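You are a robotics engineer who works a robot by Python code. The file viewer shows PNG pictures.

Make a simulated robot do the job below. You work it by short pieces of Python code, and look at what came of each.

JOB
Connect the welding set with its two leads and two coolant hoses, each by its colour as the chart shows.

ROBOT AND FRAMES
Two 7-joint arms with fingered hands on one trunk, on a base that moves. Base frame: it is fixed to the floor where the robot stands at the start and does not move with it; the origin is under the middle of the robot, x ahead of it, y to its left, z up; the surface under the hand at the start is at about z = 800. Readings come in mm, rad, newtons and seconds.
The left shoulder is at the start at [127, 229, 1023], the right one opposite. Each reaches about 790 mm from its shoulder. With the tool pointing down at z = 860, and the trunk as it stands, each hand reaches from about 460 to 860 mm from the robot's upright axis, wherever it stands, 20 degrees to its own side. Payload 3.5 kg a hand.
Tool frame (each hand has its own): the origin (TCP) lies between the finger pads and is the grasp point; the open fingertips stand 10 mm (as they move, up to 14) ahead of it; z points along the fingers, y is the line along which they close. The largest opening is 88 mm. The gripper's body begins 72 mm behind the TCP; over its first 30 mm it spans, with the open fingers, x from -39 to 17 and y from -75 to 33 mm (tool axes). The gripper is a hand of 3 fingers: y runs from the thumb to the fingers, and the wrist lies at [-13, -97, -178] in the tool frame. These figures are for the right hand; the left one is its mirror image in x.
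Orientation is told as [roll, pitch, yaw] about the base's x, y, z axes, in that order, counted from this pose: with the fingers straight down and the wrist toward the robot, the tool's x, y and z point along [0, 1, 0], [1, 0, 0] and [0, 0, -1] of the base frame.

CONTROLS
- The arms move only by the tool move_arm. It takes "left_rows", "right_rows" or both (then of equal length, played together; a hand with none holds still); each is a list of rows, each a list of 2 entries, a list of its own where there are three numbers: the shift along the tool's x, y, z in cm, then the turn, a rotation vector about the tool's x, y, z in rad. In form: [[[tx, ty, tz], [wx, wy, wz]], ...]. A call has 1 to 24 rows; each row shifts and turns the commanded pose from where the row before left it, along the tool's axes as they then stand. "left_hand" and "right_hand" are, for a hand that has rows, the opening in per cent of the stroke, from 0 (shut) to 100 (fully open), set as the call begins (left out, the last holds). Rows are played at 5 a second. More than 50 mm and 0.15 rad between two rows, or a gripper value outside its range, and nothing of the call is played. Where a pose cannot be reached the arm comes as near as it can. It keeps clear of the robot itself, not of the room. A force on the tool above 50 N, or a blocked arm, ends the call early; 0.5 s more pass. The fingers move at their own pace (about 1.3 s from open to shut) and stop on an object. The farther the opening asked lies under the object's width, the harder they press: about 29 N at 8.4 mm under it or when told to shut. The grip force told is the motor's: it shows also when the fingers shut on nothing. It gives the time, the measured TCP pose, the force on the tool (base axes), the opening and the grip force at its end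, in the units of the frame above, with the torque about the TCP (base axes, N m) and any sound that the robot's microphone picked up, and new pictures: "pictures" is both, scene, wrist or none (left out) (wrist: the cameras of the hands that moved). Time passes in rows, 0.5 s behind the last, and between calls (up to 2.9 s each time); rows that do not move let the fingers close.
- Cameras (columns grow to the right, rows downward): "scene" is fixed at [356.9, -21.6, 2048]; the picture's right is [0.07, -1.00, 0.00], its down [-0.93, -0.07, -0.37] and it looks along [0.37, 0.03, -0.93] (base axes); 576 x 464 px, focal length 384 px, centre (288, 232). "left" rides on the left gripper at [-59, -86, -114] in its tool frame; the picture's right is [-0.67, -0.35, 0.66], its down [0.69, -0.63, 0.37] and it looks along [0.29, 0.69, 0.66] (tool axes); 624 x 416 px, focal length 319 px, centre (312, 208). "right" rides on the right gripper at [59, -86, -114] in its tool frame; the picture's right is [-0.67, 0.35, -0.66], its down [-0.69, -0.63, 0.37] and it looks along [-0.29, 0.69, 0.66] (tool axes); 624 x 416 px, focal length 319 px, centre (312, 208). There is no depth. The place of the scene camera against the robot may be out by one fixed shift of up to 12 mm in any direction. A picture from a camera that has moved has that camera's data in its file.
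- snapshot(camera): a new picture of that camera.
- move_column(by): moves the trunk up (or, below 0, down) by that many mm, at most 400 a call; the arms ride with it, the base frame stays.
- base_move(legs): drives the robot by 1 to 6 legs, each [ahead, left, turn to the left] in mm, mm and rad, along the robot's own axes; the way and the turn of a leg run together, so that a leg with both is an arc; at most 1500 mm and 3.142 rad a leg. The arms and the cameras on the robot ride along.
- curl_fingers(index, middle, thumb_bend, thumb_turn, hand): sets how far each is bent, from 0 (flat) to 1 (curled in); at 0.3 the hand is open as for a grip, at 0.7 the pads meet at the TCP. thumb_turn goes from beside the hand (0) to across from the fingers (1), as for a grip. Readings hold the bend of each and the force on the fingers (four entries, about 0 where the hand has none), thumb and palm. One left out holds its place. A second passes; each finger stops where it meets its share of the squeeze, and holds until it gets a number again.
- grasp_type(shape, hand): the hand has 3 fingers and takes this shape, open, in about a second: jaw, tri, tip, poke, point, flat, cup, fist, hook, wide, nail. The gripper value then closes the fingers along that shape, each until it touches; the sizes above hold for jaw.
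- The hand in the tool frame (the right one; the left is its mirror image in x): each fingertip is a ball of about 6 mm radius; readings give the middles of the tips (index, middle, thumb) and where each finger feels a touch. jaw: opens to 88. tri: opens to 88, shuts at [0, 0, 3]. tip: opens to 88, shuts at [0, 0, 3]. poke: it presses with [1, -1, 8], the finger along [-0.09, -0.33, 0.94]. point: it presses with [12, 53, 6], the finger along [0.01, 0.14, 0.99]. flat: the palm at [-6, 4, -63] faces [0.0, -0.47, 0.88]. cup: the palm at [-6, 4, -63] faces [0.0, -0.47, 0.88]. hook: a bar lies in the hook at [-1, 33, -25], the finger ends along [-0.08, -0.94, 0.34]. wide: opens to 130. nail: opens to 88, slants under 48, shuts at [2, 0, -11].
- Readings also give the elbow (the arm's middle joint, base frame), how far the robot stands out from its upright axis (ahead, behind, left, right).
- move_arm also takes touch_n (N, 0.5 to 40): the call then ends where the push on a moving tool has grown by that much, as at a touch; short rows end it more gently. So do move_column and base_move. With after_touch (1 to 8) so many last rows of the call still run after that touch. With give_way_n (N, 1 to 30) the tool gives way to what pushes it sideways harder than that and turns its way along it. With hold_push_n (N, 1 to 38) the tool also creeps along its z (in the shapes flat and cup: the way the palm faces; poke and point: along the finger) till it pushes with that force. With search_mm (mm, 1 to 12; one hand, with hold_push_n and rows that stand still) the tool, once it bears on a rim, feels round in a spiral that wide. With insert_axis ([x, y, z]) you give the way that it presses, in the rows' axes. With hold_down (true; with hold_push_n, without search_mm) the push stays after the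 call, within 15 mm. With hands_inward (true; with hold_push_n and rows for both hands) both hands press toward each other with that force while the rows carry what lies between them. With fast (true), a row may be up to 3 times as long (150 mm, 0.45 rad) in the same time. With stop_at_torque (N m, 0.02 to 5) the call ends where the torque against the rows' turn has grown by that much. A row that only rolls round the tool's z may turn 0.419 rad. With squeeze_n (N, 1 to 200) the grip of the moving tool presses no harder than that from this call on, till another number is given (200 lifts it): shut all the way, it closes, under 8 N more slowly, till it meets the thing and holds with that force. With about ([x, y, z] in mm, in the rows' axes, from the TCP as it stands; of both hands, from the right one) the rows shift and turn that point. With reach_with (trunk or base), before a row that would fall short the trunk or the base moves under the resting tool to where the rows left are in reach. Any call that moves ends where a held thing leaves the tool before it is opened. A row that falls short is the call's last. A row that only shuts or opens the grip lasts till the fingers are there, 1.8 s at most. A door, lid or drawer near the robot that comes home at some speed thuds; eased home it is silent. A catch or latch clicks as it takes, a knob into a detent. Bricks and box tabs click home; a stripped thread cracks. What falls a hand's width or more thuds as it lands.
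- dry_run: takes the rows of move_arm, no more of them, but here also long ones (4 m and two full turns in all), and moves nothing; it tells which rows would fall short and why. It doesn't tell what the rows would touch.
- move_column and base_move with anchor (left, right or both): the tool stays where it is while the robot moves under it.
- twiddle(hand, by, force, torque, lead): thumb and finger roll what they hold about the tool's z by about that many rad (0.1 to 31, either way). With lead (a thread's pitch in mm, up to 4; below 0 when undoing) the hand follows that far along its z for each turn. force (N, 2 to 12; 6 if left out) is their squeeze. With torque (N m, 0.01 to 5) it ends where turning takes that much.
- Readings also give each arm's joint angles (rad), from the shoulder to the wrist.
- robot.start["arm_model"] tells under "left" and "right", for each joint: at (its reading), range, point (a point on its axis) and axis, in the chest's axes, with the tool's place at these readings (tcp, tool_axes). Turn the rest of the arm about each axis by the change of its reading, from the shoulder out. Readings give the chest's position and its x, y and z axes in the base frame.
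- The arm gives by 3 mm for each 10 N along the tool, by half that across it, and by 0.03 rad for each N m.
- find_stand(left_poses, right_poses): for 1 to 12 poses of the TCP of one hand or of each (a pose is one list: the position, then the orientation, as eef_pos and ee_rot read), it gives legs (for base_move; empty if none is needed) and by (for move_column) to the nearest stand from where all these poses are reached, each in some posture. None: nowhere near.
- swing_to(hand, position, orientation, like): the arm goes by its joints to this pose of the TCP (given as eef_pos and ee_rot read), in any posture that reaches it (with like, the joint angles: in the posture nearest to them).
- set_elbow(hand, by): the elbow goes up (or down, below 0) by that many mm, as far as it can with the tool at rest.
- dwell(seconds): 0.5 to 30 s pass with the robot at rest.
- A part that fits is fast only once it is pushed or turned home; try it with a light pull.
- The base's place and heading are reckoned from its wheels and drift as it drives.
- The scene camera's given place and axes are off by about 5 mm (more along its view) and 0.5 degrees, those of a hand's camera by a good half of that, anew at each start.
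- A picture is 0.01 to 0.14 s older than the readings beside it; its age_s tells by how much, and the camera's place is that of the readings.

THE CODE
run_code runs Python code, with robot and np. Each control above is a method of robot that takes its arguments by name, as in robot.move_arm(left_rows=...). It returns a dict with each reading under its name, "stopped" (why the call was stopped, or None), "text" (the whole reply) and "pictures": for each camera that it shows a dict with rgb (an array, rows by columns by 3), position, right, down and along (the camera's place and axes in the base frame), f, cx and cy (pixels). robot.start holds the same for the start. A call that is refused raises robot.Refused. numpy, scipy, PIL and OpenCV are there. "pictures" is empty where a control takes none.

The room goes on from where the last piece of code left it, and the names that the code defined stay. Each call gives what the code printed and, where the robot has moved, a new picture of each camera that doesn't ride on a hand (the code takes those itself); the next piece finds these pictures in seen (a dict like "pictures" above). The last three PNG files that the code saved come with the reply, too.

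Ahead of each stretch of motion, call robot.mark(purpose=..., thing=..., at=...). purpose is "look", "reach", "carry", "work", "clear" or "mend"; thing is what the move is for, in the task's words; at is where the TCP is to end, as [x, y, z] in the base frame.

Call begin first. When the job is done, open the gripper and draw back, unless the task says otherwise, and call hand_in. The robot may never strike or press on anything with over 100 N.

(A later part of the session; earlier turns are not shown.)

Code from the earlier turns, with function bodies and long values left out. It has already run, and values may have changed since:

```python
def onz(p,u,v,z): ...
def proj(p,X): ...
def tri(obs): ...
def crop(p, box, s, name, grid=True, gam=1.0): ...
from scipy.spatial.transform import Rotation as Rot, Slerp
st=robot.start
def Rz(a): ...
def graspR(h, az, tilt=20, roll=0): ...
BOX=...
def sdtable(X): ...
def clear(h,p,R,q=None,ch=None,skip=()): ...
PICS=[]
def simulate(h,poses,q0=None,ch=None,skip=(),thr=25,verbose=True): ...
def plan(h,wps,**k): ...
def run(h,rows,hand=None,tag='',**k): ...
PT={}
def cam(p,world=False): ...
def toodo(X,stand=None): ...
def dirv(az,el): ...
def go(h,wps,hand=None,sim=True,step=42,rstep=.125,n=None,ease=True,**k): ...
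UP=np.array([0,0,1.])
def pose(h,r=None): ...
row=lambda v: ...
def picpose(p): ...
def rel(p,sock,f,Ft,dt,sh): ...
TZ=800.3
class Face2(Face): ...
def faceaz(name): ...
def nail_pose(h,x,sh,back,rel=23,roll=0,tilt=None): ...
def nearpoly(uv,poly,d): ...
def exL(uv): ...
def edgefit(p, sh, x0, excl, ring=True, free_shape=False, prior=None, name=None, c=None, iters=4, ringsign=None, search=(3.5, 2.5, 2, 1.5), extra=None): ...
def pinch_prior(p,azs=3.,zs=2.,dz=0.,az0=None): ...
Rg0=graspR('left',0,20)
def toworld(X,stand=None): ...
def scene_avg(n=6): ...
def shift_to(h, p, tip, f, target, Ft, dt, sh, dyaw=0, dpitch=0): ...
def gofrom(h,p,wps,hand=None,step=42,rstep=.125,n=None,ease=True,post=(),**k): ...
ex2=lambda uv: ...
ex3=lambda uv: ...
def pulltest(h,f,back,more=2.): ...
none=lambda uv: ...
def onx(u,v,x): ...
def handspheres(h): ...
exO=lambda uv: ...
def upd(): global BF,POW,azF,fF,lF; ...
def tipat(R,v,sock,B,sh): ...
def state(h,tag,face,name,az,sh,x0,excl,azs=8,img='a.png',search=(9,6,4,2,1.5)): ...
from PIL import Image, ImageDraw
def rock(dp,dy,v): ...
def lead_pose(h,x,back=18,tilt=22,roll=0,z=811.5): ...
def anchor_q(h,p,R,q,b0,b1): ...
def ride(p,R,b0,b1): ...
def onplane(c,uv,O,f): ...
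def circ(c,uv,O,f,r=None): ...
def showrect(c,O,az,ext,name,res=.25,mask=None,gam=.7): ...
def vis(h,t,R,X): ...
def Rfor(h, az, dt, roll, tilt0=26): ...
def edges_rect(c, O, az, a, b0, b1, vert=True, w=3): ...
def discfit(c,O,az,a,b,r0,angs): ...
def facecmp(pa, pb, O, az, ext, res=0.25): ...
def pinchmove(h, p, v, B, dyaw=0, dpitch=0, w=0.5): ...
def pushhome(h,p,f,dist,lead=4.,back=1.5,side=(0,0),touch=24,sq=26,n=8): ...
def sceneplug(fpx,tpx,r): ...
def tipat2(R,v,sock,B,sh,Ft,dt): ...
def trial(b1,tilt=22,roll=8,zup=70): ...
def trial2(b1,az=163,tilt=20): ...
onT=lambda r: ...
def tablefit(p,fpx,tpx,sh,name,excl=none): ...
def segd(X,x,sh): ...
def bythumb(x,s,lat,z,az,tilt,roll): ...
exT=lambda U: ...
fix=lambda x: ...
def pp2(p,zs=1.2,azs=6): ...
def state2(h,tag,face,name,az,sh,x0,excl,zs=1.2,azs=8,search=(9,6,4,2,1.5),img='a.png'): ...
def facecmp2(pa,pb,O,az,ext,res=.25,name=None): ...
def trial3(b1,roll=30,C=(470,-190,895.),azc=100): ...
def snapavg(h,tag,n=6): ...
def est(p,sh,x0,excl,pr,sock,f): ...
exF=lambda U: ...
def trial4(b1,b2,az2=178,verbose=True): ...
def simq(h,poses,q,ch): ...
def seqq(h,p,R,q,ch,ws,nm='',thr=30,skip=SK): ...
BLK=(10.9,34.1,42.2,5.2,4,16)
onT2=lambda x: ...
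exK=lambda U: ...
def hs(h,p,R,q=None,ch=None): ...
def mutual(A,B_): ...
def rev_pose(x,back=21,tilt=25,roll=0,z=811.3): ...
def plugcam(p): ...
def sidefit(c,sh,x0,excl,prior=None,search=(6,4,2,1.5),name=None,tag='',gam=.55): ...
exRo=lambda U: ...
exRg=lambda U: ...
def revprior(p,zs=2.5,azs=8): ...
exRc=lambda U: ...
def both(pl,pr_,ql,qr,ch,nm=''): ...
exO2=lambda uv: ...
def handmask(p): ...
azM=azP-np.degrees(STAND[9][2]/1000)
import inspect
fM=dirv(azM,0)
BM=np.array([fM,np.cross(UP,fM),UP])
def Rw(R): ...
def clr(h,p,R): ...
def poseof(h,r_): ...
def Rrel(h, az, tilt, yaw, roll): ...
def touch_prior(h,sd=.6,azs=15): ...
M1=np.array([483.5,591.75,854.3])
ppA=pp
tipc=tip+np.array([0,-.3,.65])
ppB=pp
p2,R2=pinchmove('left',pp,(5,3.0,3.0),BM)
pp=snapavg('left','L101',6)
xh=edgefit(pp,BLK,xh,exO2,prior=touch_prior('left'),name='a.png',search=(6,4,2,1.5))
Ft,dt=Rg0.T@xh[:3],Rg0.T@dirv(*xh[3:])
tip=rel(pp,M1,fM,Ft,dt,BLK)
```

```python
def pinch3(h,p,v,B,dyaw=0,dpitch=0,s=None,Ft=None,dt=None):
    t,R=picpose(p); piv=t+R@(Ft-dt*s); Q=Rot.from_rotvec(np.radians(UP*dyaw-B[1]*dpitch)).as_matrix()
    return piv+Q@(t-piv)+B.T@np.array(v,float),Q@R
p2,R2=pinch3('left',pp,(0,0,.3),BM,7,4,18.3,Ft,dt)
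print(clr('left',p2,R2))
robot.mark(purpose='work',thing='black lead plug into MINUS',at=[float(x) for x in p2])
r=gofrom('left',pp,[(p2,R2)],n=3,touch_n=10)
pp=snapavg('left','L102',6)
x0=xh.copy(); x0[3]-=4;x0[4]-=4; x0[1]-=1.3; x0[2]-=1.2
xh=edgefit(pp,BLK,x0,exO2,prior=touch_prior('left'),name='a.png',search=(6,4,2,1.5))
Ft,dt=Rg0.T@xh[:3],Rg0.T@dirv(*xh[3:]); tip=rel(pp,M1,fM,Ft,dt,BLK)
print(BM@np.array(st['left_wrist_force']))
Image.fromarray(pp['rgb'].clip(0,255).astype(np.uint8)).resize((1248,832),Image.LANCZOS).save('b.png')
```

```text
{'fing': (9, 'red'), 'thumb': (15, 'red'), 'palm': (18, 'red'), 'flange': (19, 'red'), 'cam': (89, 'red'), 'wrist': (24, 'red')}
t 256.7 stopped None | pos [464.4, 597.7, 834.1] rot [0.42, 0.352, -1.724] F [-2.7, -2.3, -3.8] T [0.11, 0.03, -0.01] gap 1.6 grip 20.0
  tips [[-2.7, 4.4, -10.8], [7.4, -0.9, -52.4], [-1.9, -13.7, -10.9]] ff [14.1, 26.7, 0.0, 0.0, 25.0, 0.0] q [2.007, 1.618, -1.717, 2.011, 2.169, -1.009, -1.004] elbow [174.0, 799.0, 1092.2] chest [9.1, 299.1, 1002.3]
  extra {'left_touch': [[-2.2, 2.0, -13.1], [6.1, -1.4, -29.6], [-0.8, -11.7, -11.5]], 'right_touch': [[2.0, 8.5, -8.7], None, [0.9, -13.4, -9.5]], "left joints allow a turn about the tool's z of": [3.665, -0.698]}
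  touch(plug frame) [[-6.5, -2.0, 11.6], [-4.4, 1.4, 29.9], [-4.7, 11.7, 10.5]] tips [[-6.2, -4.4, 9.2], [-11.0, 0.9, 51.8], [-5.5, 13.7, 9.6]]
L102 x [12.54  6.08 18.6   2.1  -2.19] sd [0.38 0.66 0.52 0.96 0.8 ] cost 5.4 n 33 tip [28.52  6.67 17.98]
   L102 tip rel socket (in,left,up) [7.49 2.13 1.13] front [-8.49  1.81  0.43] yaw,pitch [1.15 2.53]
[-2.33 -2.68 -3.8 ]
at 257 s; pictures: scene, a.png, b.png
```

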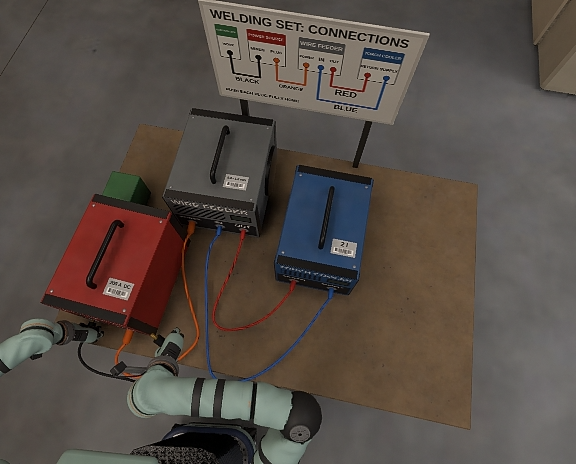

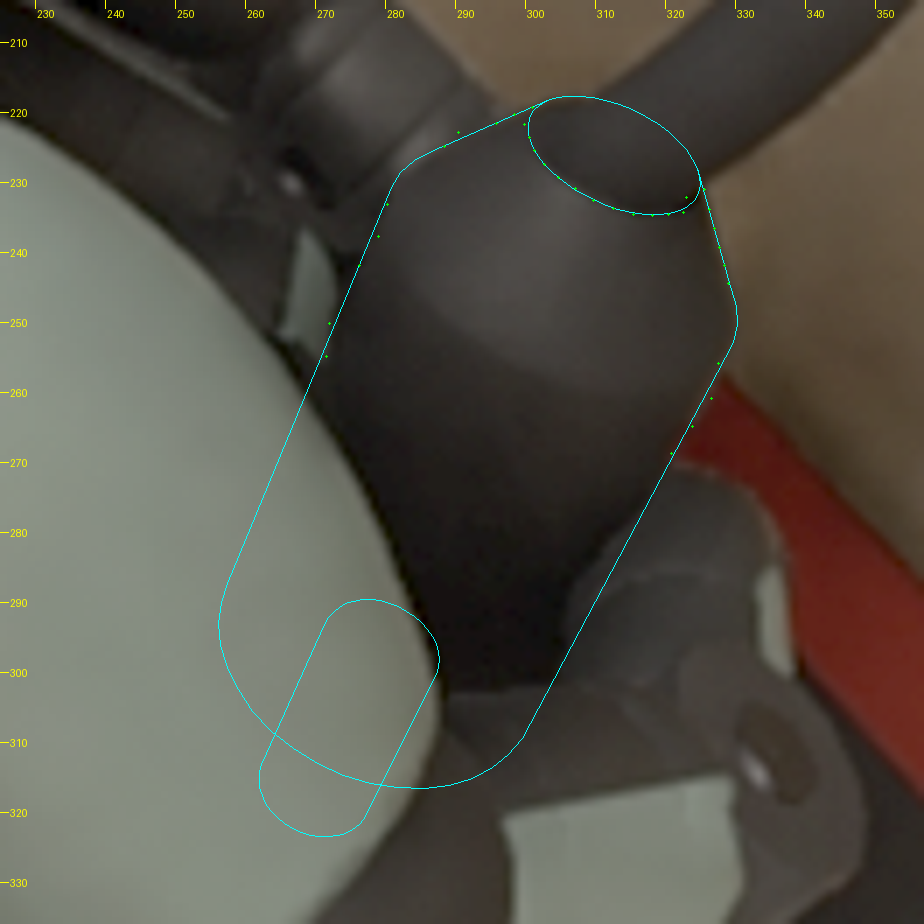

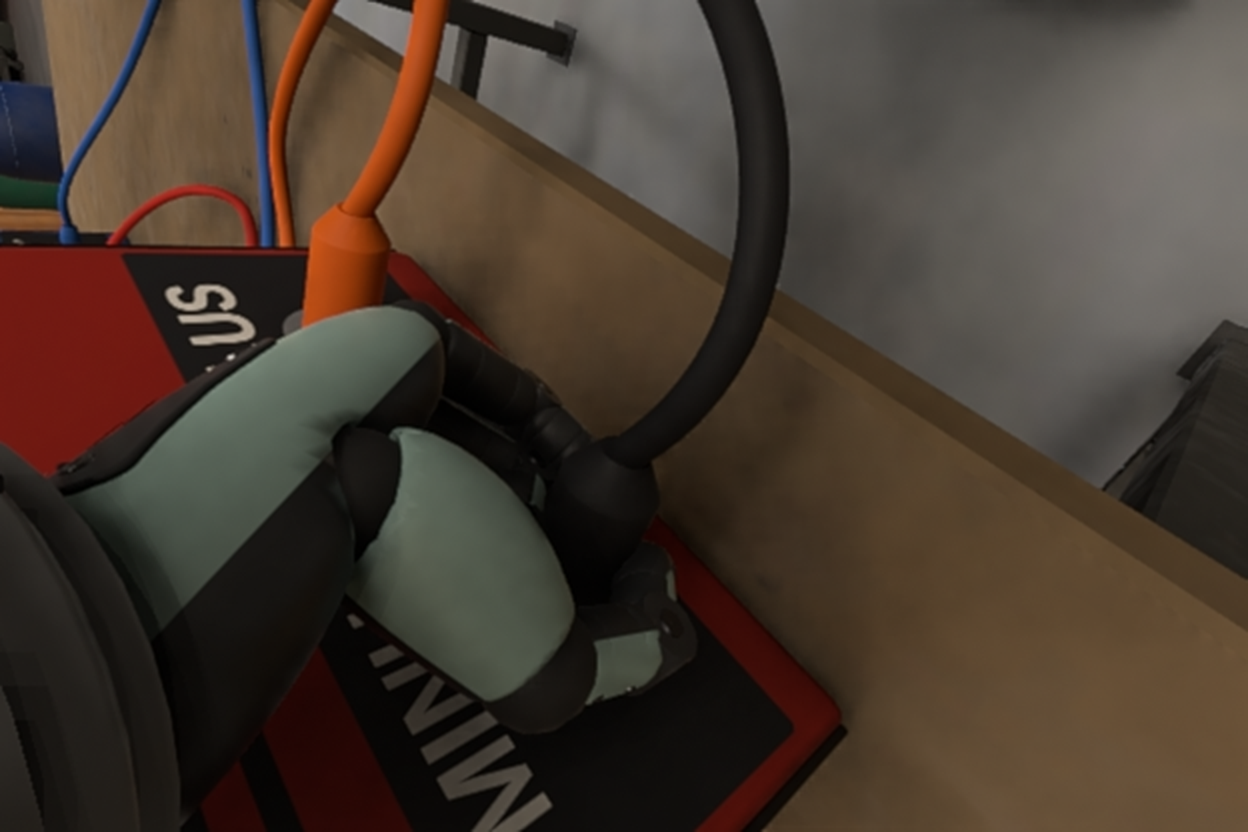

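```python
t,R=picpose(pp)
robot.mark(purpose='work',thing='press black lead plug home in MINUS',at=[float(x) for x in t+fM*9])
r=pushhome('left',pp,fM,15,lead=4,back=-1.5,side=(-.5,-.5),touch=22,sq=26)
print(r.get('heard'))
pp=snapavg('left','L103',6)
xh=edgefit(pp,BLK,xh,exO2,prior=touch_prior('left'),name='a.png',search=(8,6,4,2,1.5))
Ft,dt=Rg0.T@xh[:3],Rg0.T@dirv(*xh[3:]); tip=rel(pp,M1,fM,Ft,dt,BLK)
print(BM@np.array(st['left_wrist_force']))
Image.fromarray(pp['rgb'].clip(0,255).astype(np.uint8)).resize((1248,832),Image.LANCZOS).save('b.png')
```

```text
end clear {'fing': (18, 'red'), 'thumb': (21, 'red'), 'palm': (22, 'red'), 'flange': (19, 'red'), 'cam': (88, 'red'), 'wrist': (20, 'red')}
t 259.0 stopped stopped in row 8 (left hand): the force on the tool changed by as much as was asked; the commanded pose now lies on the row's line, as far along as the tool got | pos [472.0, 594.1, 833.1] rot [0.392, 0.349, -1.788] F [-5.1, 1.0, -3.9] T [-0.04, -0.08, -0.02] gap 0.1 grip 25.7
  tips [[-3.7, -0.2, -11.5], [6.5, -2.0, -53.2], [-5.0, -12.6, -10.9]] ff [20.9, 24.5, 0.1, 0.0, 22.5, 0.0] q [1.991, 1.574, -1.698, 1.943, 2.251, -1.061, -1.08] elbow [188.8, 791.7, 1089.7] chest [8.6, 299.4, 1002.4]
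  extra {'left_touch': [[-3.8, -0.8, -13.1], [5.4, -3.4, -28.9], [-3.1, -11.7, -14.7]], 'right_touch': [[2.6, 7.3, -9.6], None, [1.1, -13.5, -10.4]], "left joints allow a turn about the tool's z of": [3.491, -0.698], 'heard': 'snap', 'stopped in row 8 (left hand)': "the force on the tool changed by as much as was asked; the commanded pose now lies on the row's line, as far along as the tool got"}
  touch(plug frame) [[-8.1, 0.8, 11.0], [-4.8, 3.4, 29.0], [-7.9, 11.7, 12.8]] tips [[-7.4, 0.2, 9.5], [-12.1, 2.0, 52.2], [-8.4, 12.6, 8.5]]
snap
L103 x [10.8   8.19 18.78  4.12 -4.11] sd [0.4  0.74 0.51 0.96 0.78] cost 8.8 n 33 tip [26.72  9.34 17.63]
   L103 tip rel socket (in,left,up) [15.13  0.98 -0.25] front [-0.87  0.82 -0.18] yaw,pitch [ 0.58 -0.26]
[-5.19  0.23 -3.9 ]
at 259 s; pictures: scene, a.png, b.png
```

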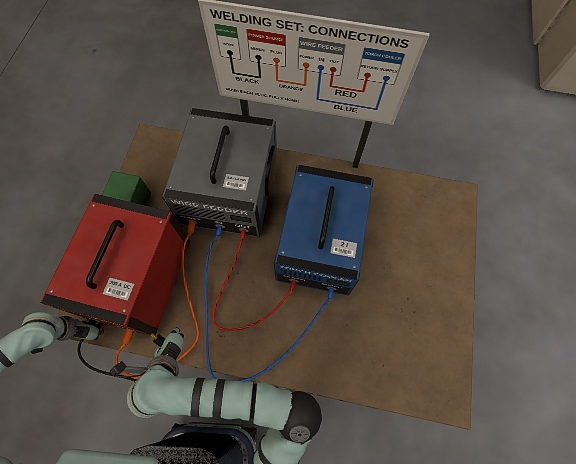

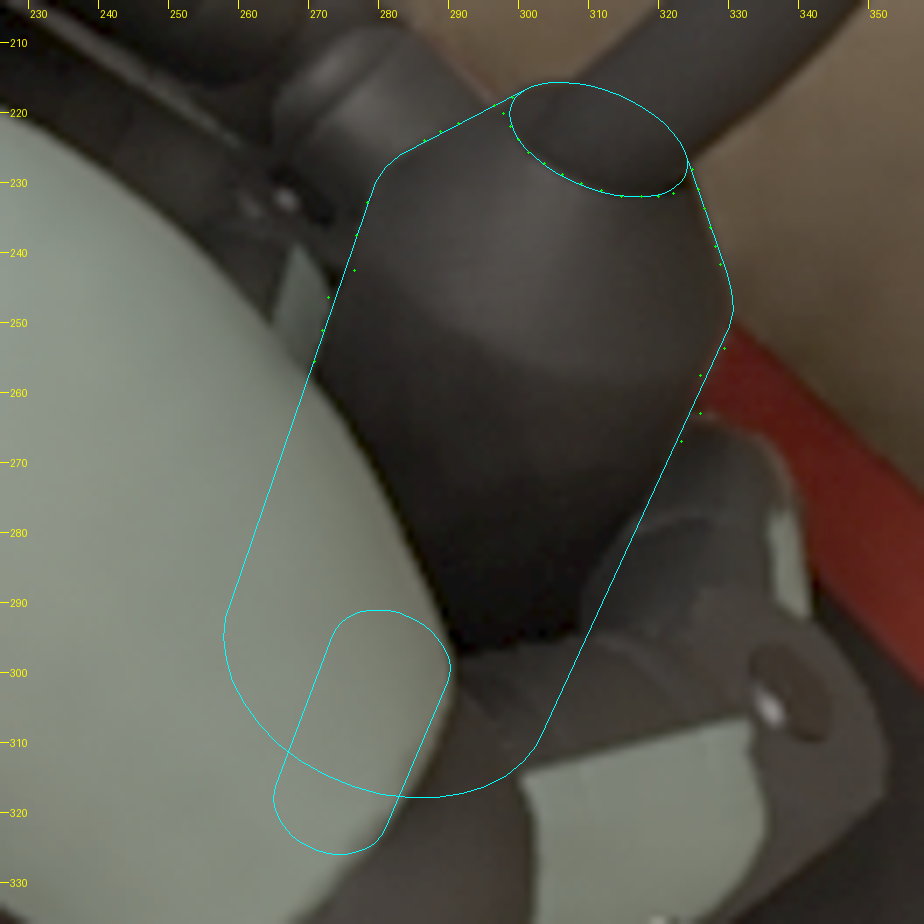

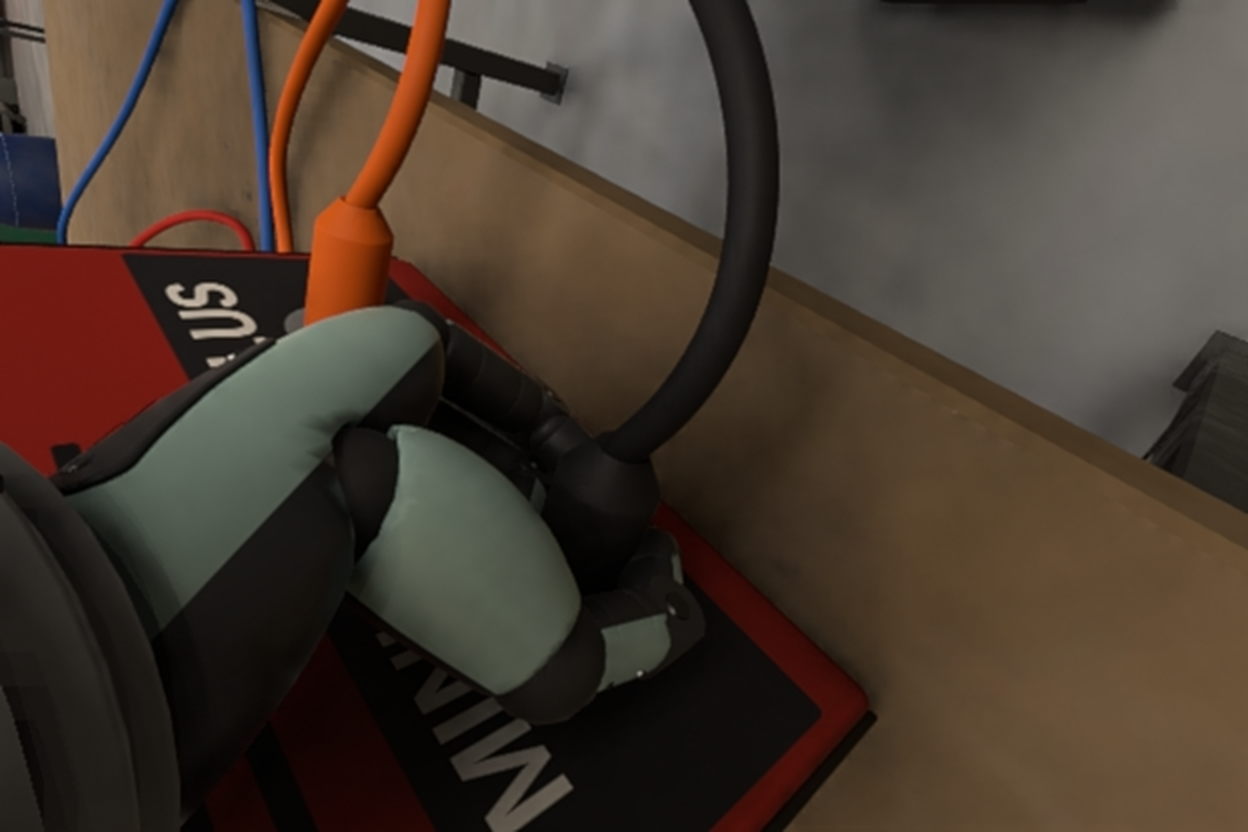

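```python
p,R=pose('left')
robot.mark(purpose='work',thing='light pull on black lead plug in MINUS',at=[float(x) for x in p-fM*4.5])
z=[[0,0,0],[0,0,0]]
r=run('left',[row(-fM*2.25+UP*-.4)]*2+[z]*3)
print(BM@np.array(st.get('left_mean force',st['left_wrist_force'])),r.get('heard'))
pp=snapavg('left','L104',6)
xh=edgefit(pp,BLK,xh,exO2,prior=touch_prior('left'),name='a.png',search=(8,6,4,2,1.5))
Ft,dt=Rg0.T@xh[:3],Rg0.T@dirv(*xh[3:]); tip=rel(pp,M1,fM,Ft,dt,BLK)
```

```text
t 260.1 stopped None | pos [470.6, 595.7, 833.2] rot [0.379, 0.35, -1.788] F [8.1, -3.1, -0.7] T [0.03, 0.2, 0.06] gap 0.1 grip 26.0
  tips [[-4.2, 1.0, -9.9], [7.6, -0.8, -51.9], [-4.5, -11.0, -8.4]] ff [17.6, 23.2, 0.0, 0.0, 20.0, 0.0] q [1.995, 1.581, -1.696, 1.948, 2.262, -1.077, -1.073] elbow [182.8, 795.4, 1093.0] chest [10.2, 297.2, 1000.5]
  extra {'left_mean force': [8.07, -1.29, -2.13], 'left_touch': [[-3.2, -0.8, -12.1], [6.5, -2.2, -30.0], [-2.6, -11.6, -13.0]], 'right_mean force': [-0.21, 0.53, -0.85], 'right_touch': [[1.9, 8.3, -9.6], None, [1.9, -13.1, -11.3]], "left joints allow a turn about the tool's z of": [3.491, -0.698]}
[ 8.17 -0.08 -2.13] None
L104 x [11.5   7.5  19.38  3.67 -2.04] sd [0.44 0.84 0.6  1.01 0.83] cost 5.6 n 33 tip [27.46  8.52 18.81]
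   L104 tip rel socket (in,left,up) [14.02  0.78  0.33] front [-1.98  0.84  0.09] yaw,pitch [-0.21  0.85]
at 260 s; pictures: scene, a.png
```

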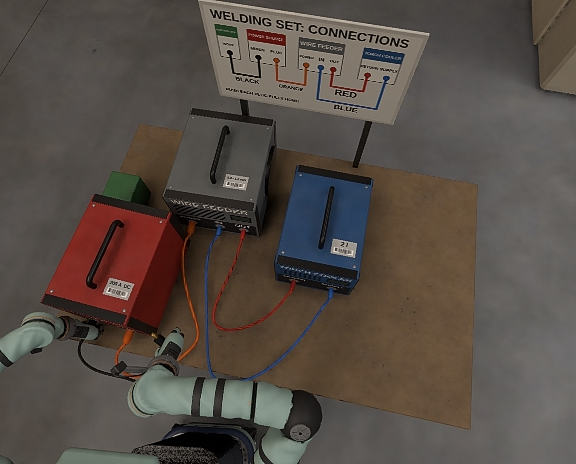

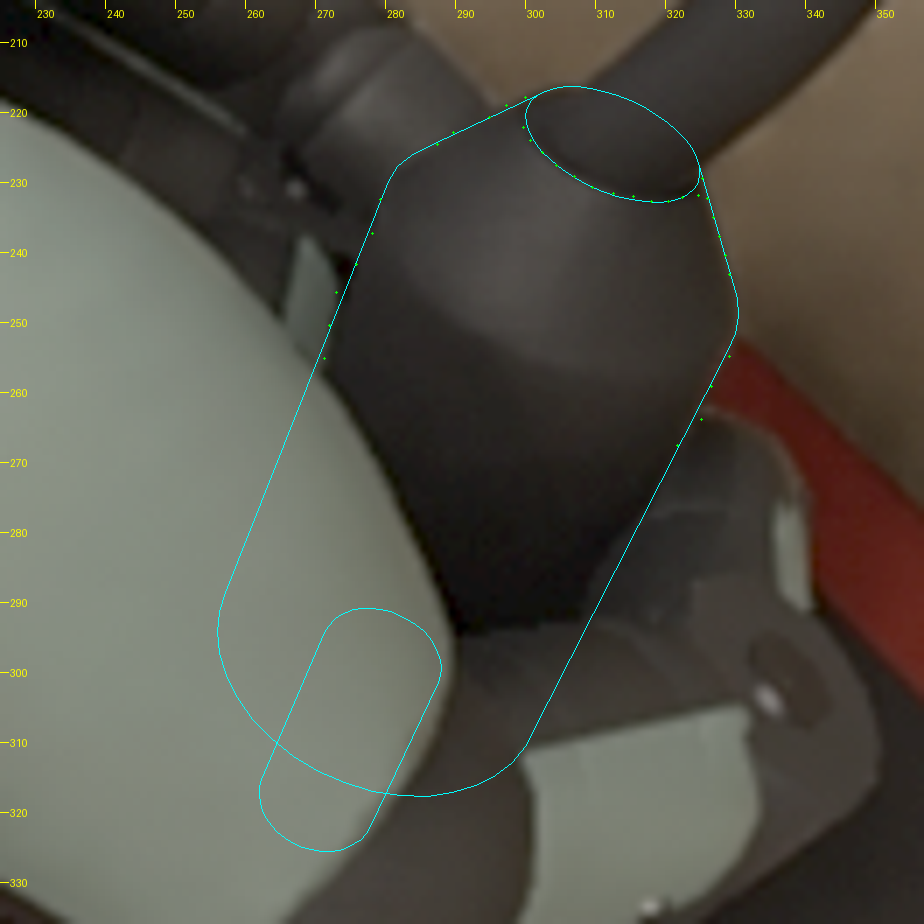

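```python
p,R=pose('left')
W0=toodo(np.array([871,578,854.]))
cands=[]
for pos,az,tilt,roll in [((480,900,1020),35,30,25),((480,900,1020),25,30,25),((500,920,1000),25,35,30),((450,900,1050),20,30,25)]:
    Rl=graspR('left',az,tilt,roll); pl=np.array(pos,float)
    ws=[(p-fM*12-R[:,2]*45,R),(np.array([415,700,950.]),graspR('left',az*.4,27,22)),(pl,Rl)]
    print(pos,az,'vis W',vis('left',pl,Rl,W0),'cam',toworld(pl+Rl@np.array([-59,-86,-114.])).round())
    poses,rows=plan('left',ws); simulate('left',poses); print([min(v[0] for v in clr('left',a,b).values()) for a,b in poses])
```

```text
(480, 900, 1020) 35 vis W [173. 107.] cam [ 384.  869. 1119.]
sim n 12 err 0.0 dq 0.19 q [ 2.23  1.73 -1.62  1.16  2.34 -1.67 -0.87] elbow [ 142.  804. 1112.] {}
[17, 39, 51, 58, 62, 64, 72, 89, 115, 143, 167, 178]
(480, 900, 1020) 25 vis W [181. 155.] cam [ 382.  889. 1119.]
sim n 12 err 0.0 dq 0.19 q [ 2.22  1.73 -1.62  1.11  2.45 -1.7  -1.08] elbow [ 142.  804. 1112.] {}
[17, 38, 51, 60, 66, 68, 77, 95, 119, 148, 171, 181]
(500, 920, 1000) 25 vis W [153. 146.] cam [ 399.  903. 1095.]
sim n 12 err 0.0 dq 0.19 q [ 2.17  1.71 -1.65  1.1   2.35 -1.54 -1.24] elbow [ 149.  804. 1107.] {}
[18, 39, 52, 61, 66, 70, 83, 104, 129, 156, 179, 189]
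(450, 900, 1050) 20 vis W [197. 184.] cam [ 353.  900. 1149.]
sim n 12 err 0.0 dq 0.18 q [ 2.28  1.79 -1.56  1.13  2.52 -1.88 -1.07] elbow [ 124.  809. 1113.] {}
[17, 38, 52, 61, 67, 70, 82, 102, 128, 158, 184, 195]
at 260 s; pictures: none, as the robot has not moved
```

```python
pl=np.array([490,915,1010.]); Rl=graspR('left',34,36,34); print(vis('left',pl,Rl,W0))
p,R=pose('left')
robot.mark(purpose='clear',thing='black lead plug in MINUS',at=[float(x) for x in pl])
r=run('left',[row(fM*2.5),z,z],hand=46)
p,R=pose('left')
print(st['left_fingertips'],st['left_touch'],st['left_wrist_force'])
if np.linalg.norm(st['left_wrist_force'])<4:
    ws=[(p-fM*10-R[:,2]*48,R),(np.array([415,700,950.]),graspR('left',12,28,25)),(pl,Rl)]
    r=go('left',ws)
    pp=snapavg('left','L105',6)
    Image.fromarray(pp['rgb'].clip(0,255).astype(np.uint8)).resize((1248,832),Image.LANCZOS).save('b.png')
```

```text
[124. 109.]
t 261.3 stopped None | pos [470.3, 593.9, 839.0] rot [0.384, 0.35, -1.777] F [-2.8, -1.5, 11.1] T [-0.01, -0.02, 0.01] gap 42.7 grip 0.0
  tips [[0.2, 27.4, -11.2], [7.2, -4.0, -42.6], [-0.4, -28.2, -11.0]] ff [0.0, 9.5, 0.1, 0.0, 0.1, 0.0] q [1.998, 1.578, -1.693, 1.944, 2.262, -1.079, -1.059] elbow [183.7, 793.2, 1090.4] chest [7.5, 297.5, 1002.5]
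  extra {'left_mean force': [-1.83, -1.17, 5.67], 'left_touch': [None, [6.4, -2.5, -23.8], None], 'right_mean force': [0.01, 0.13, -0.63], 'right_touch': [[1.7, 8.4, -9.3], None, [2.1, -14.3, -10.6]], "left joints allow a turn about the tool's z of": [3.491, -0.698]}
[[0.2, 27.4, -11.2], [7.2, -4.0, -42.6], [-0.4, -28.2, -11.0]] [None, [6.4, -2.5, -23.8], None] [-2.8, -1.5, 11.1]
at 261 s; pictures: scene
```

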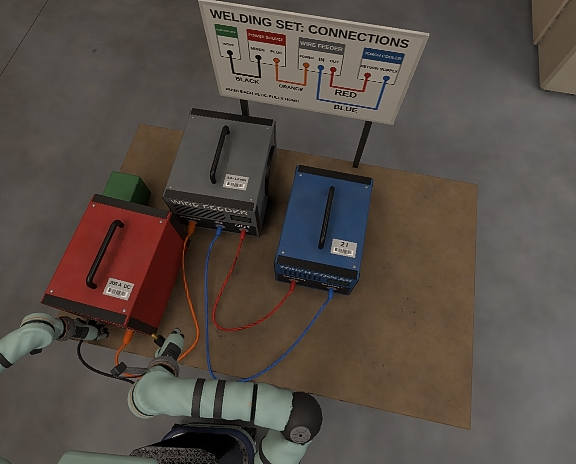

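```python
pl=np.array([490,915,1010.]); Rl=graspR('left',32,28,24); print(vis('left',pl,Rl,W0))
p,R=pose('left')
ws=[(p-fM*6-R[:,2]*50,R),(np.array([415,700,950.]),graspR('left',12,26,22)),(pl,Rl)]
r=go('left',ws)
pp=snapavg('left','L105',6)
Image.fromarray(pp['rgb'].clip(0,255).astype(np.uint8)).resize((1248,832),Image.LANCZOS).save('b.png')
```

```text
[169. 111.]
sim n 12 err 0.0 dq 0.21 q [ 2.19  1.66 -1.65  0.98  2.44 -1.67 -1.02] elbow [ 160.  797. 1115.] {}
t 264.2 stopped None | pos [492.1, 919.0, 1005.0] rot [0.479, 0.416, -1.024] F [-0.5, 0.3, 0.5] T [-0.01, -0.02, -0.02] gap 40.8 grip 0.2
  tips [[-0.7, 26.0, -11.3], [7.5, -3.1, -38.9], [-1.3, -27.0, -11.1]] ff [0.0, 0.0, 0.0, 0.1, 0.0, 0.0] q [2.173, 1.663, -1.628, 0.977, 2.447, -1.681, -1.026] elbow [155.4, 799.2, 1112.2] chest [8.8, 299.4, 1002.4]
  extra {'right_touch': [[1.9, 8.6, -8.6], None, [1.1, -14.1, -11.1]], "left joints allow a turn about the tool's z of": [0.524, -2.967]}
  at [ 492.52  918.55 1004.54] err [ 2.52  3.55 -5.46] [-0.35  0.35 -0.41]
at 264 s; pictures: scene, b.png
```

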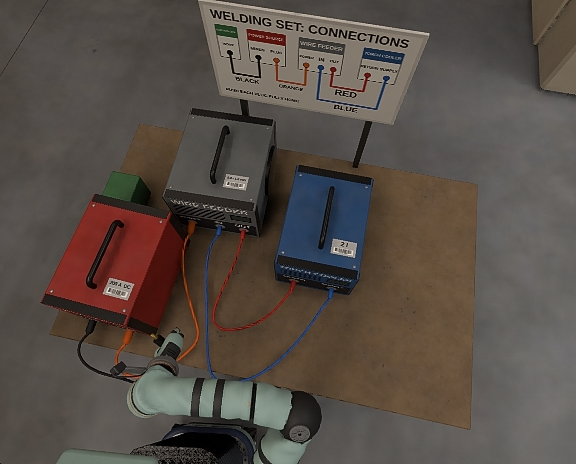

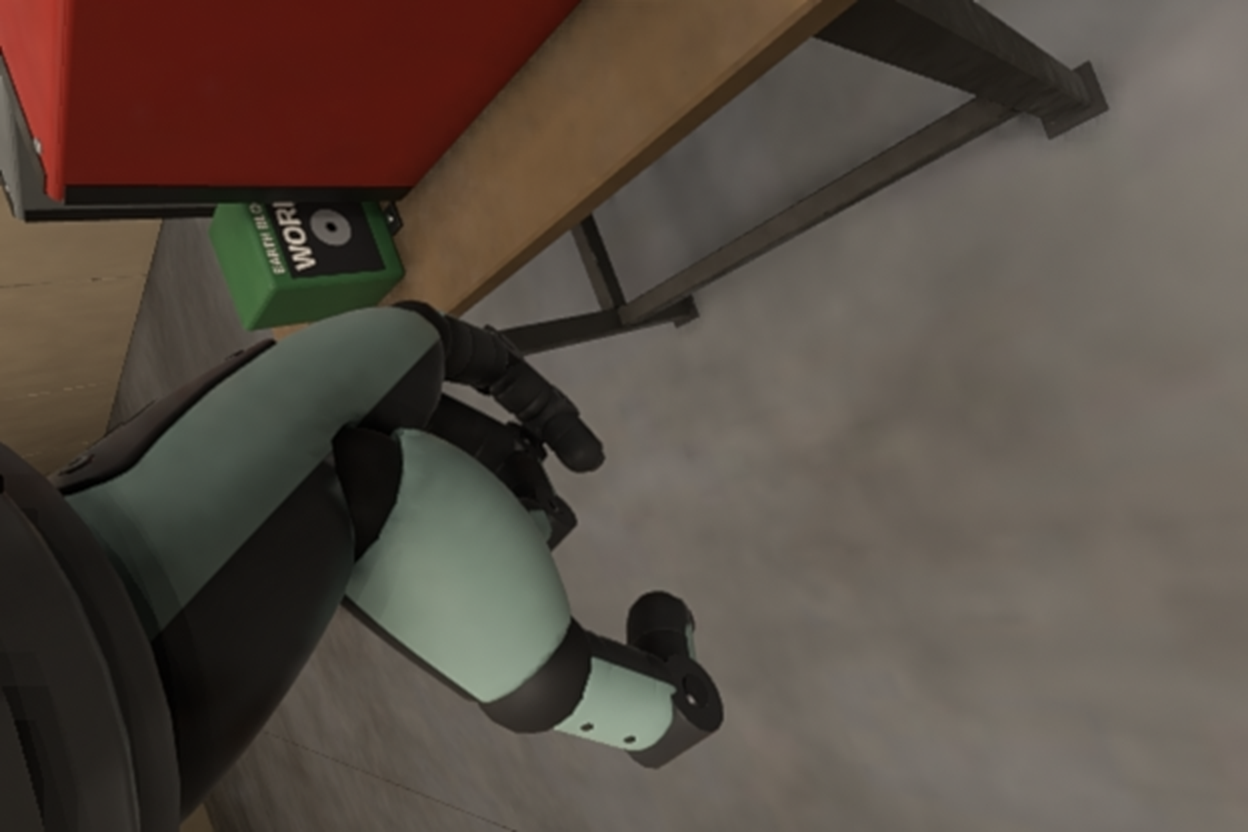

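```python
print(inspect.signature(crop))
crop(pp['rgb'].clip(0,255).astype(np.uint8),(95,85,225,175),9,'a.png') if 0 else None
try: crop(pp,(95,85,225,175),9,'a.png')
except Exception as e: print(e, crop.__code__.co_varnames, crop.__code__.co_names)
sc=scene_avg()
try: crop(sc,(90,160,170,220),14,'b.png')
except Exception as e: print(e)
print(BOX)
```

```text
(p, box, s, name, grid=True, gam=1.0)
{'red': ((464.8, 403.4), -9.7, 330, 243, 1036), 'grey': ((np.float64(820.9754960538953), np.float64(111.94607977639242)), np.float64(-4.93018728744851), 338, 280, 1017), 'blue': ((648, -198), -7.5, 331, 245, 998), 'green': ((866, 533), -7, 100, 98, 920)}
at 264 s; pictures: a.png, b.png
```

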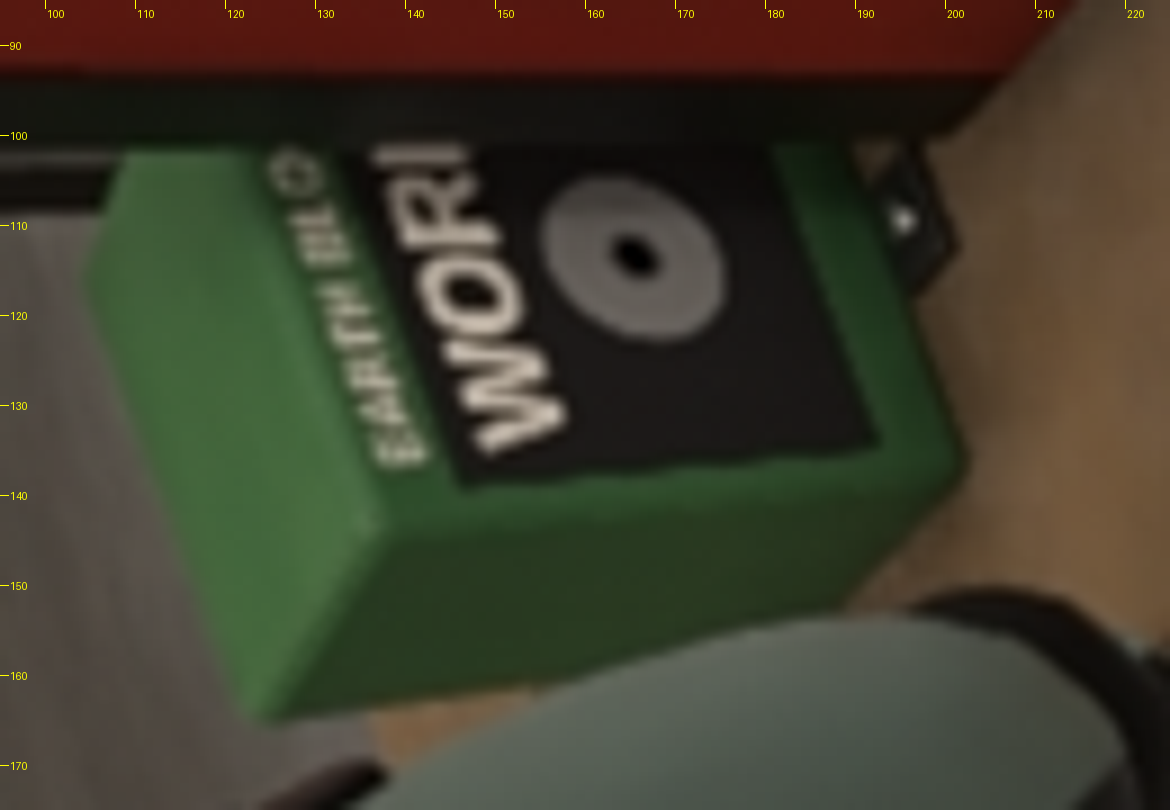

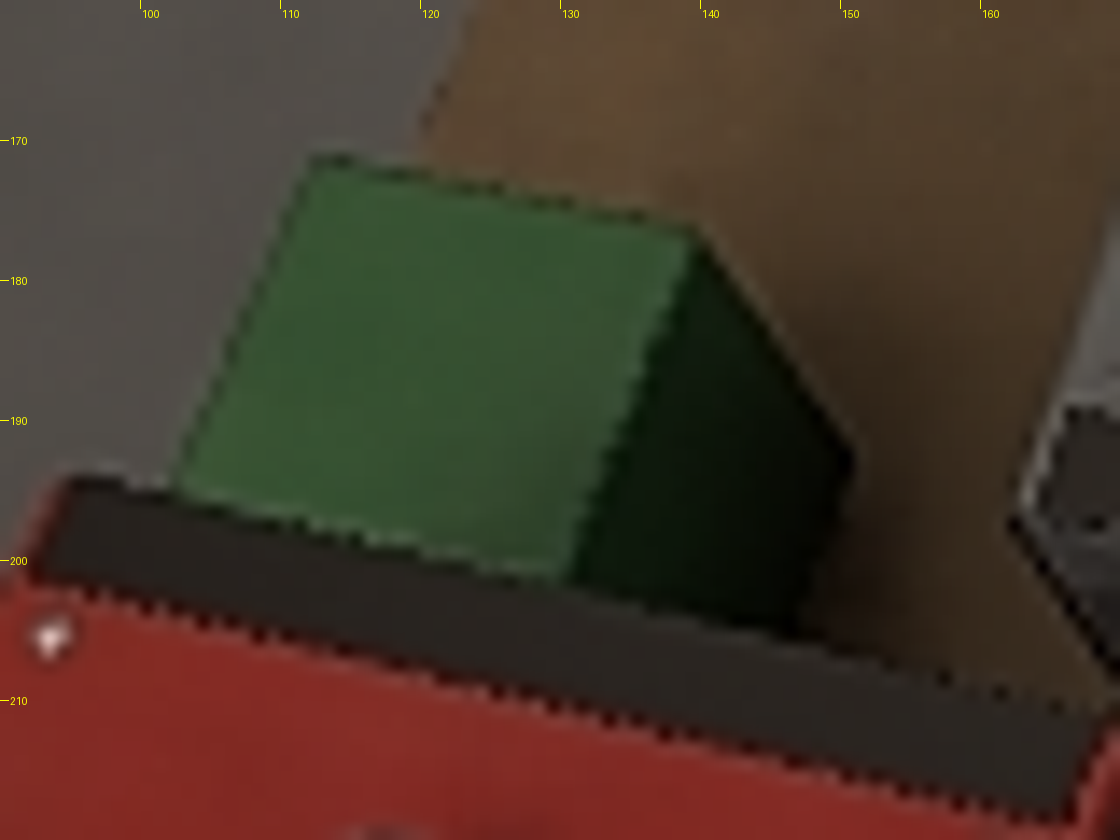

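```python
cw=cam(pp,True); cs=cam(sc,True)
print('cam',cw['position'])
print('FL bottom',onz(cw,203,136.5,TZ),'front edge bottom',onz(cw,189.5,102,TZ))
print('red BL bottom',onz(cw,200.5,100,TZ),'red left bottom edge',onz(cw,290,0,TZ),onz(cw,207,93,TZ))
print('hole',onz(cw,165.5,113.5,854.2))
print('BL top',tri([(cw,122.5,166),(cs,112,171)]))
print('BR top',tri([(cw,104,116),(cs,140,176)]))
for zt in (915,920,925): print(zt,'FL top',onz(cw,137.5,144.5,zt),onz(cw,121,102,zt))
print('BR bottom',onz(cs,151,192.5,TZ))
print('bracket',onz(cw,201.5,112.5,TZ+3),onz(cw,196,100.5,TZ+3),onz(cw,196.5,118,TZ+3))
print('red top BL',onz(cs,94.5,194,1036), onz(cw,32,100,1036))
```

```text
cam [ 396.04  895.05 1106.84]
FL bottom [882.23 626.06 800.3 ] front edge bottom [874.7  557.27 800.3 ]
red BL bottom [840.05 577.99 800.3 ] red left bottom edge [586.36 622.82 800.3 ] [813.88 582.96 800.3 ]
hole [873.63 580.2  854.2 ]
BL top (array([976.28, 615.76, 917.53]), [array([ 0.3, -0.5]), array([-0.2, -0.2])])
BR top (array([965.3 , 518.85, 916.72]), [array([ 0.3, -0.5]), array([-0.2, -0.3])])
915 FL top [883.78 627.87 915.  ] [876.38 554.08 915.  ]
920 FL top [871.07 634.83 920.  ] [863.86 562.97 920.  ]
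925 FL top [858.36 641.8  925.  ] [851.34 571.85 925.  ]
BR bottom [963.7 519.7 800.3]
bracket [849.2  597.21 803.3 ] [848.94 572.57 803.3 ] [871.26 593.72 803.3 ]
red top BL [ 830.38  579.07 1036.  ] [ 809.8   596.96 1036.  ]
at 264 s; pictures: none, as the robot has not moved
```

```python
crop(sc,(140,190,220,270),12,'a.png',gam=.6)
crop(sc,(30,180,130,320),8,'b.png',gam=.7)
crop(pp,(0,0,300,120),4,'c.png',gam=.7)
```

```text
at 264 s; pictures: a.png, b.png, c.png
```

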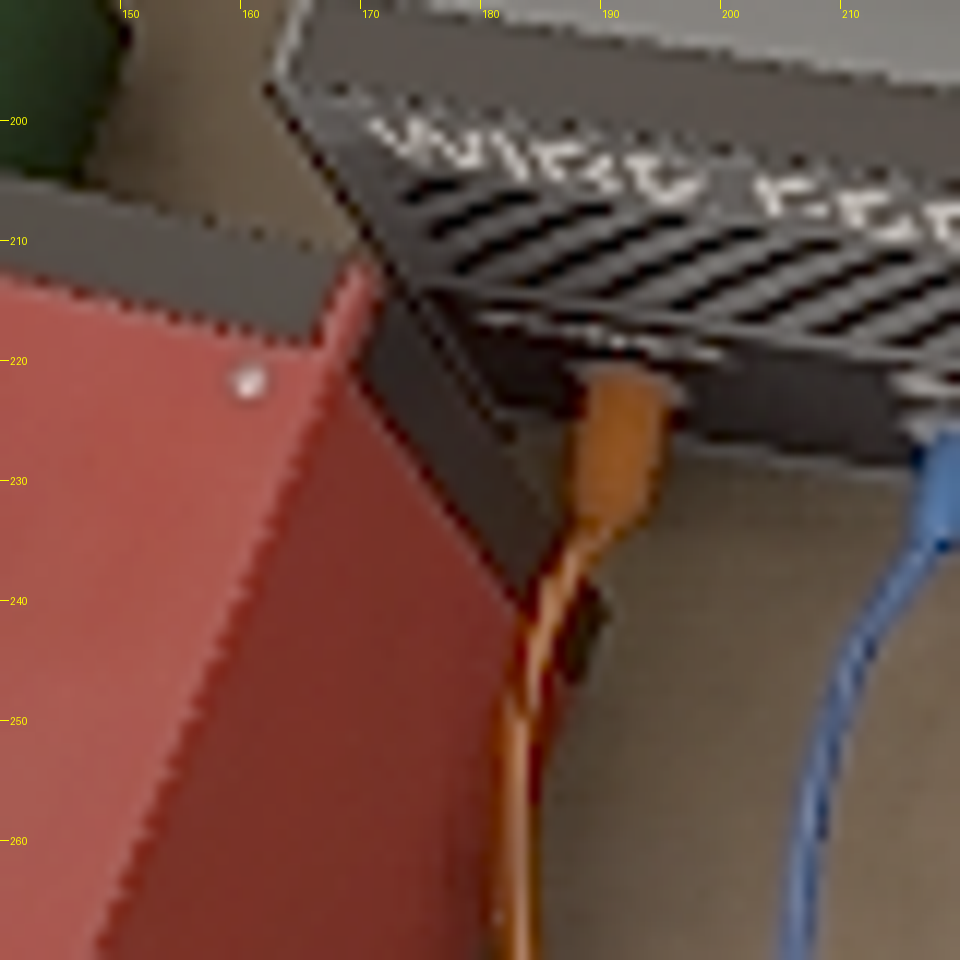

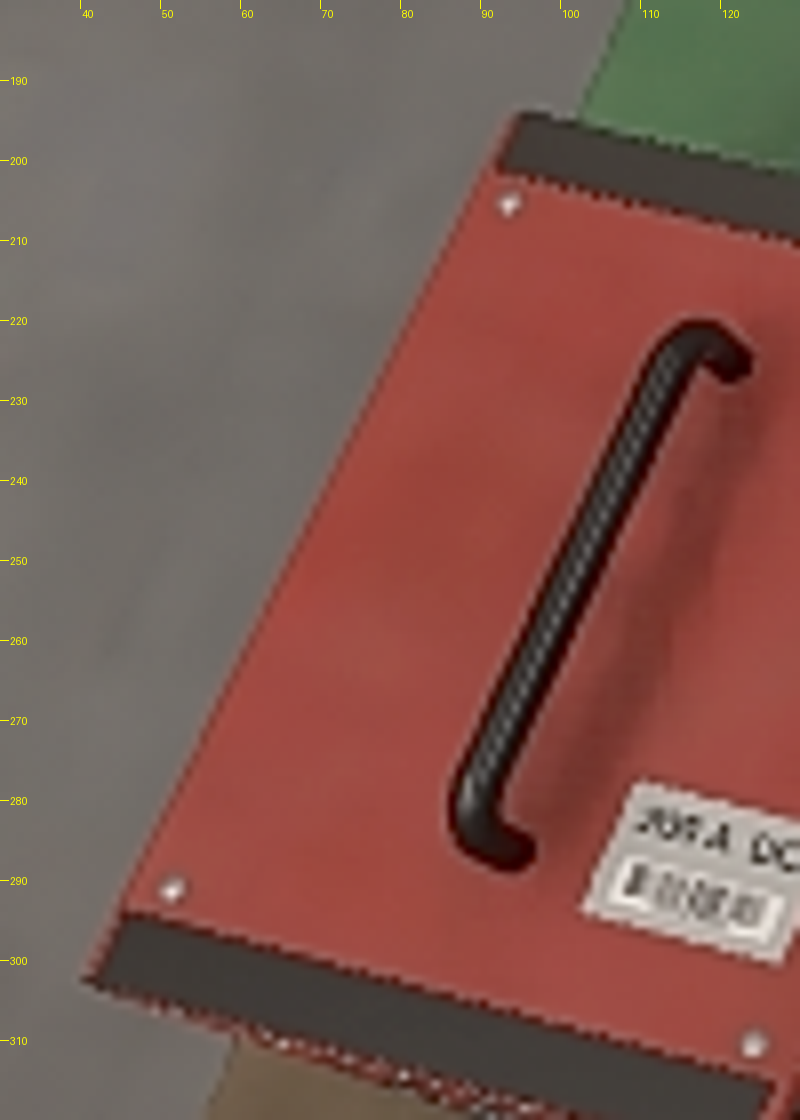

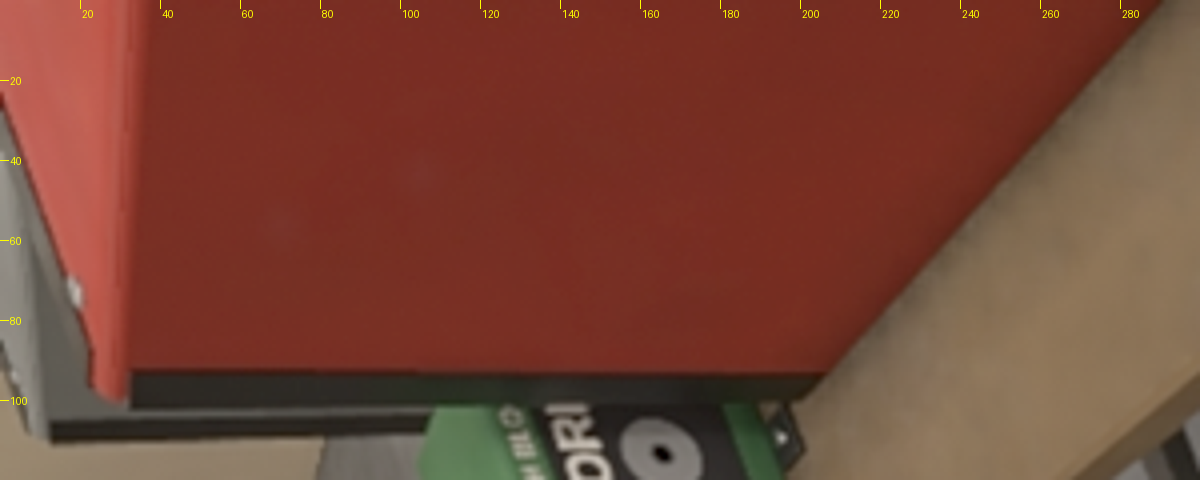

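```python
X=onz(cs,188.5,243,TZ+2); print(X)
P={p_['tag']:p_ for p_ in PICS}
out=[]
for p_ in PICS:
    if p_.get('h') not in('left','right'): continue
    c=cam(p_,True); v=X-c['position']
    if v@c['along']<20: continue
    u=proj(c,X)
    if 20<u[0]<604 and 20<u[1]<396 and handmask(p_)[int(u[1]),int(u[0])] and c['position'][1]<350: out.append((np.linalg.norm(v),p_['tag'],u))
out.sort(key=lambda a:a[0]); print([(round(a),b) for a,b,c in out[:20]])
W=[]
for d_,tg,u in out[:12:2]:
    I=Image.fromarray((255*(P[tg]['rgb'].clip(0,255)/255.)**.6).astype(np.uint8)).crop((int(u[0])-60,int(u[1])-60,int(u[0])+60,int(u[1])+60)).resize((420,420),Image.LANCZOS); W.append(np.array(I))
while len(W)<6: W.append(W[0]*0)
Image.fromarray(np.vstack([np.hstack(W[:3]),np.hstack(W[3:6])])).save('a.png')
```

```text
[782.05 351.09 802.3 ]
[(170, 'L50'), (171, 'L52'), (171, 'L49'), (172, 'L53'), (173, 'L48'), (175, 'L51'), (179, 'L46'), (180, 'L47'), (180, 'L45'), (183, 'L44'), (185, 'L84'), (186, 'L82b'), (186, 'L83'), (187, 'L82'), (189, 'L85'), (189, 'L43'), (208, 'L54'), (300, 'L42'), (383, 'L57'), (384, 'L56')]
at 264 s; pictures: a.png
```

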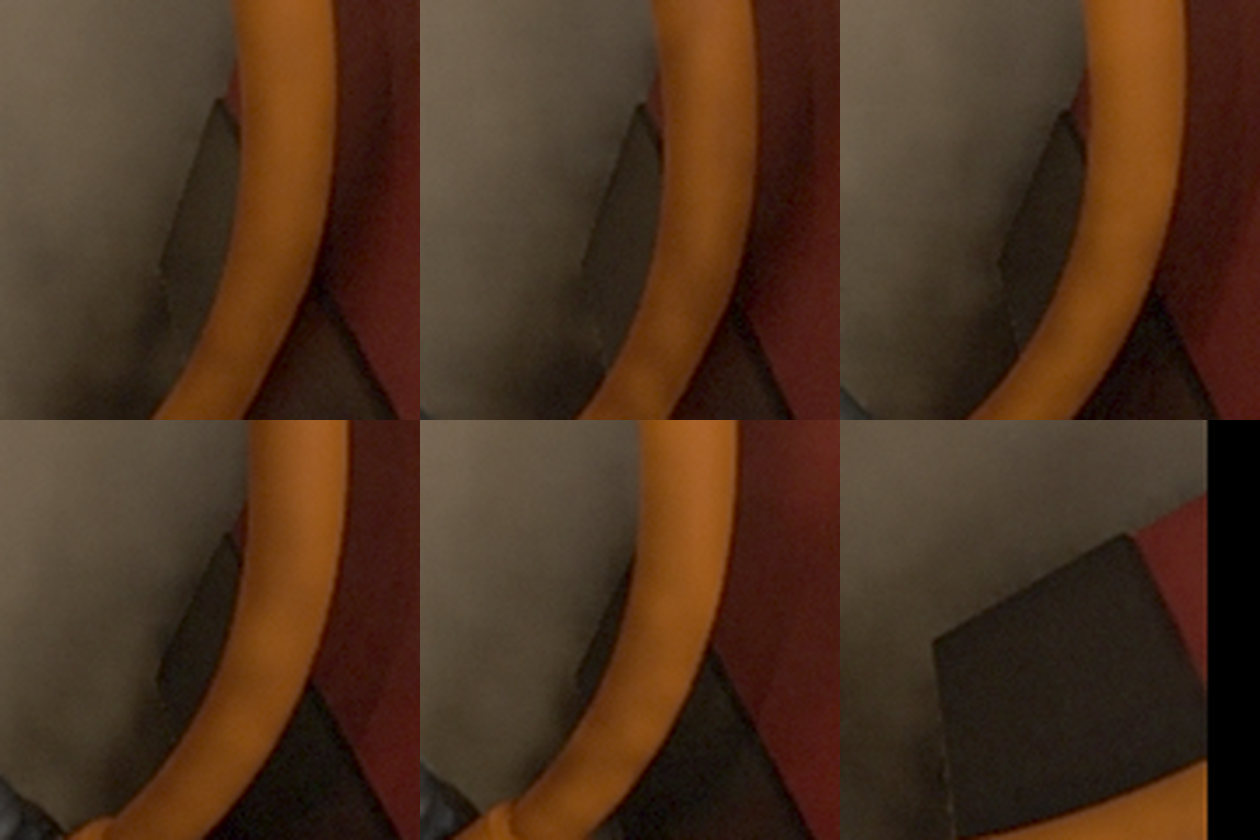

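```python
print('table edge',onz(cw,228,150,TZ),onz(cw,400,3,TZ), PT['POWER'])
BOX0=dict(BOX)
BOX['green']=((868.1,531.8),-6.5,97.5,97.5,917); BOX['red']=((464.8,403.4),-9.7,334,238.4,1036)
WW=np.array([873.6,580.2,854.2]); azW=-6.5; fW=dirv(azW,0); BW=np.array([fW,np.cross(UP,fW),UP])
print(sdtable(np.array([[850,700,800.],[850,720,780]])))
def cfg(h,rev,tilt,roll,yaw,depth,s=26):
    # plug along azW+yaw with its tip 'depth' inside the hole; pinch s behind the front
    base='left' if (h=='right')==rev else 'right'
    R=Rz(azW+yaw)@Rot.from_euler('x',roll,degrees=True).as_matrix()@graspR(base,0,tilt,0)
    d=dirv(azW+yaw,0); pin=WW+fW*0+d*(depth-16-s)
    return pin-R@np.array([0,-3,-10.]),R
for nm,h,rev in [('A right reversed','right',True),('B left reversed','left',True),('right standard','right',False)]:
    print(nm)
    for tilt in (0,15,30):
        for roll in (-55,-65,-75,-90):
            if nm[0]=='A' and roll==-90: continue
            c={}
            for yaw,depth in [(-12,-3),(-11,6),(-5,16)]:
                for k,v in clear(h,*cfg(h,rev,tilt,roll,yaw,depth)).items():
                    if v[0]<c.get(k,(99,))[0]: c[k]=v
            print('  ',tilt,roll,{k:v for k,v in c.items() if v[0]<20})
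```

```text
Traceback (most recent call last):
  File "code198", line 1, in <module>
    print('table edge',onz(cw,228,150,TZ),onz(cw,400,3,TZ), PT['POWER'])
                                                            ~~^^^^^^^^^
KeyError: 'POWER'
at 264 s; pictures: none, as the robot has not moved
```

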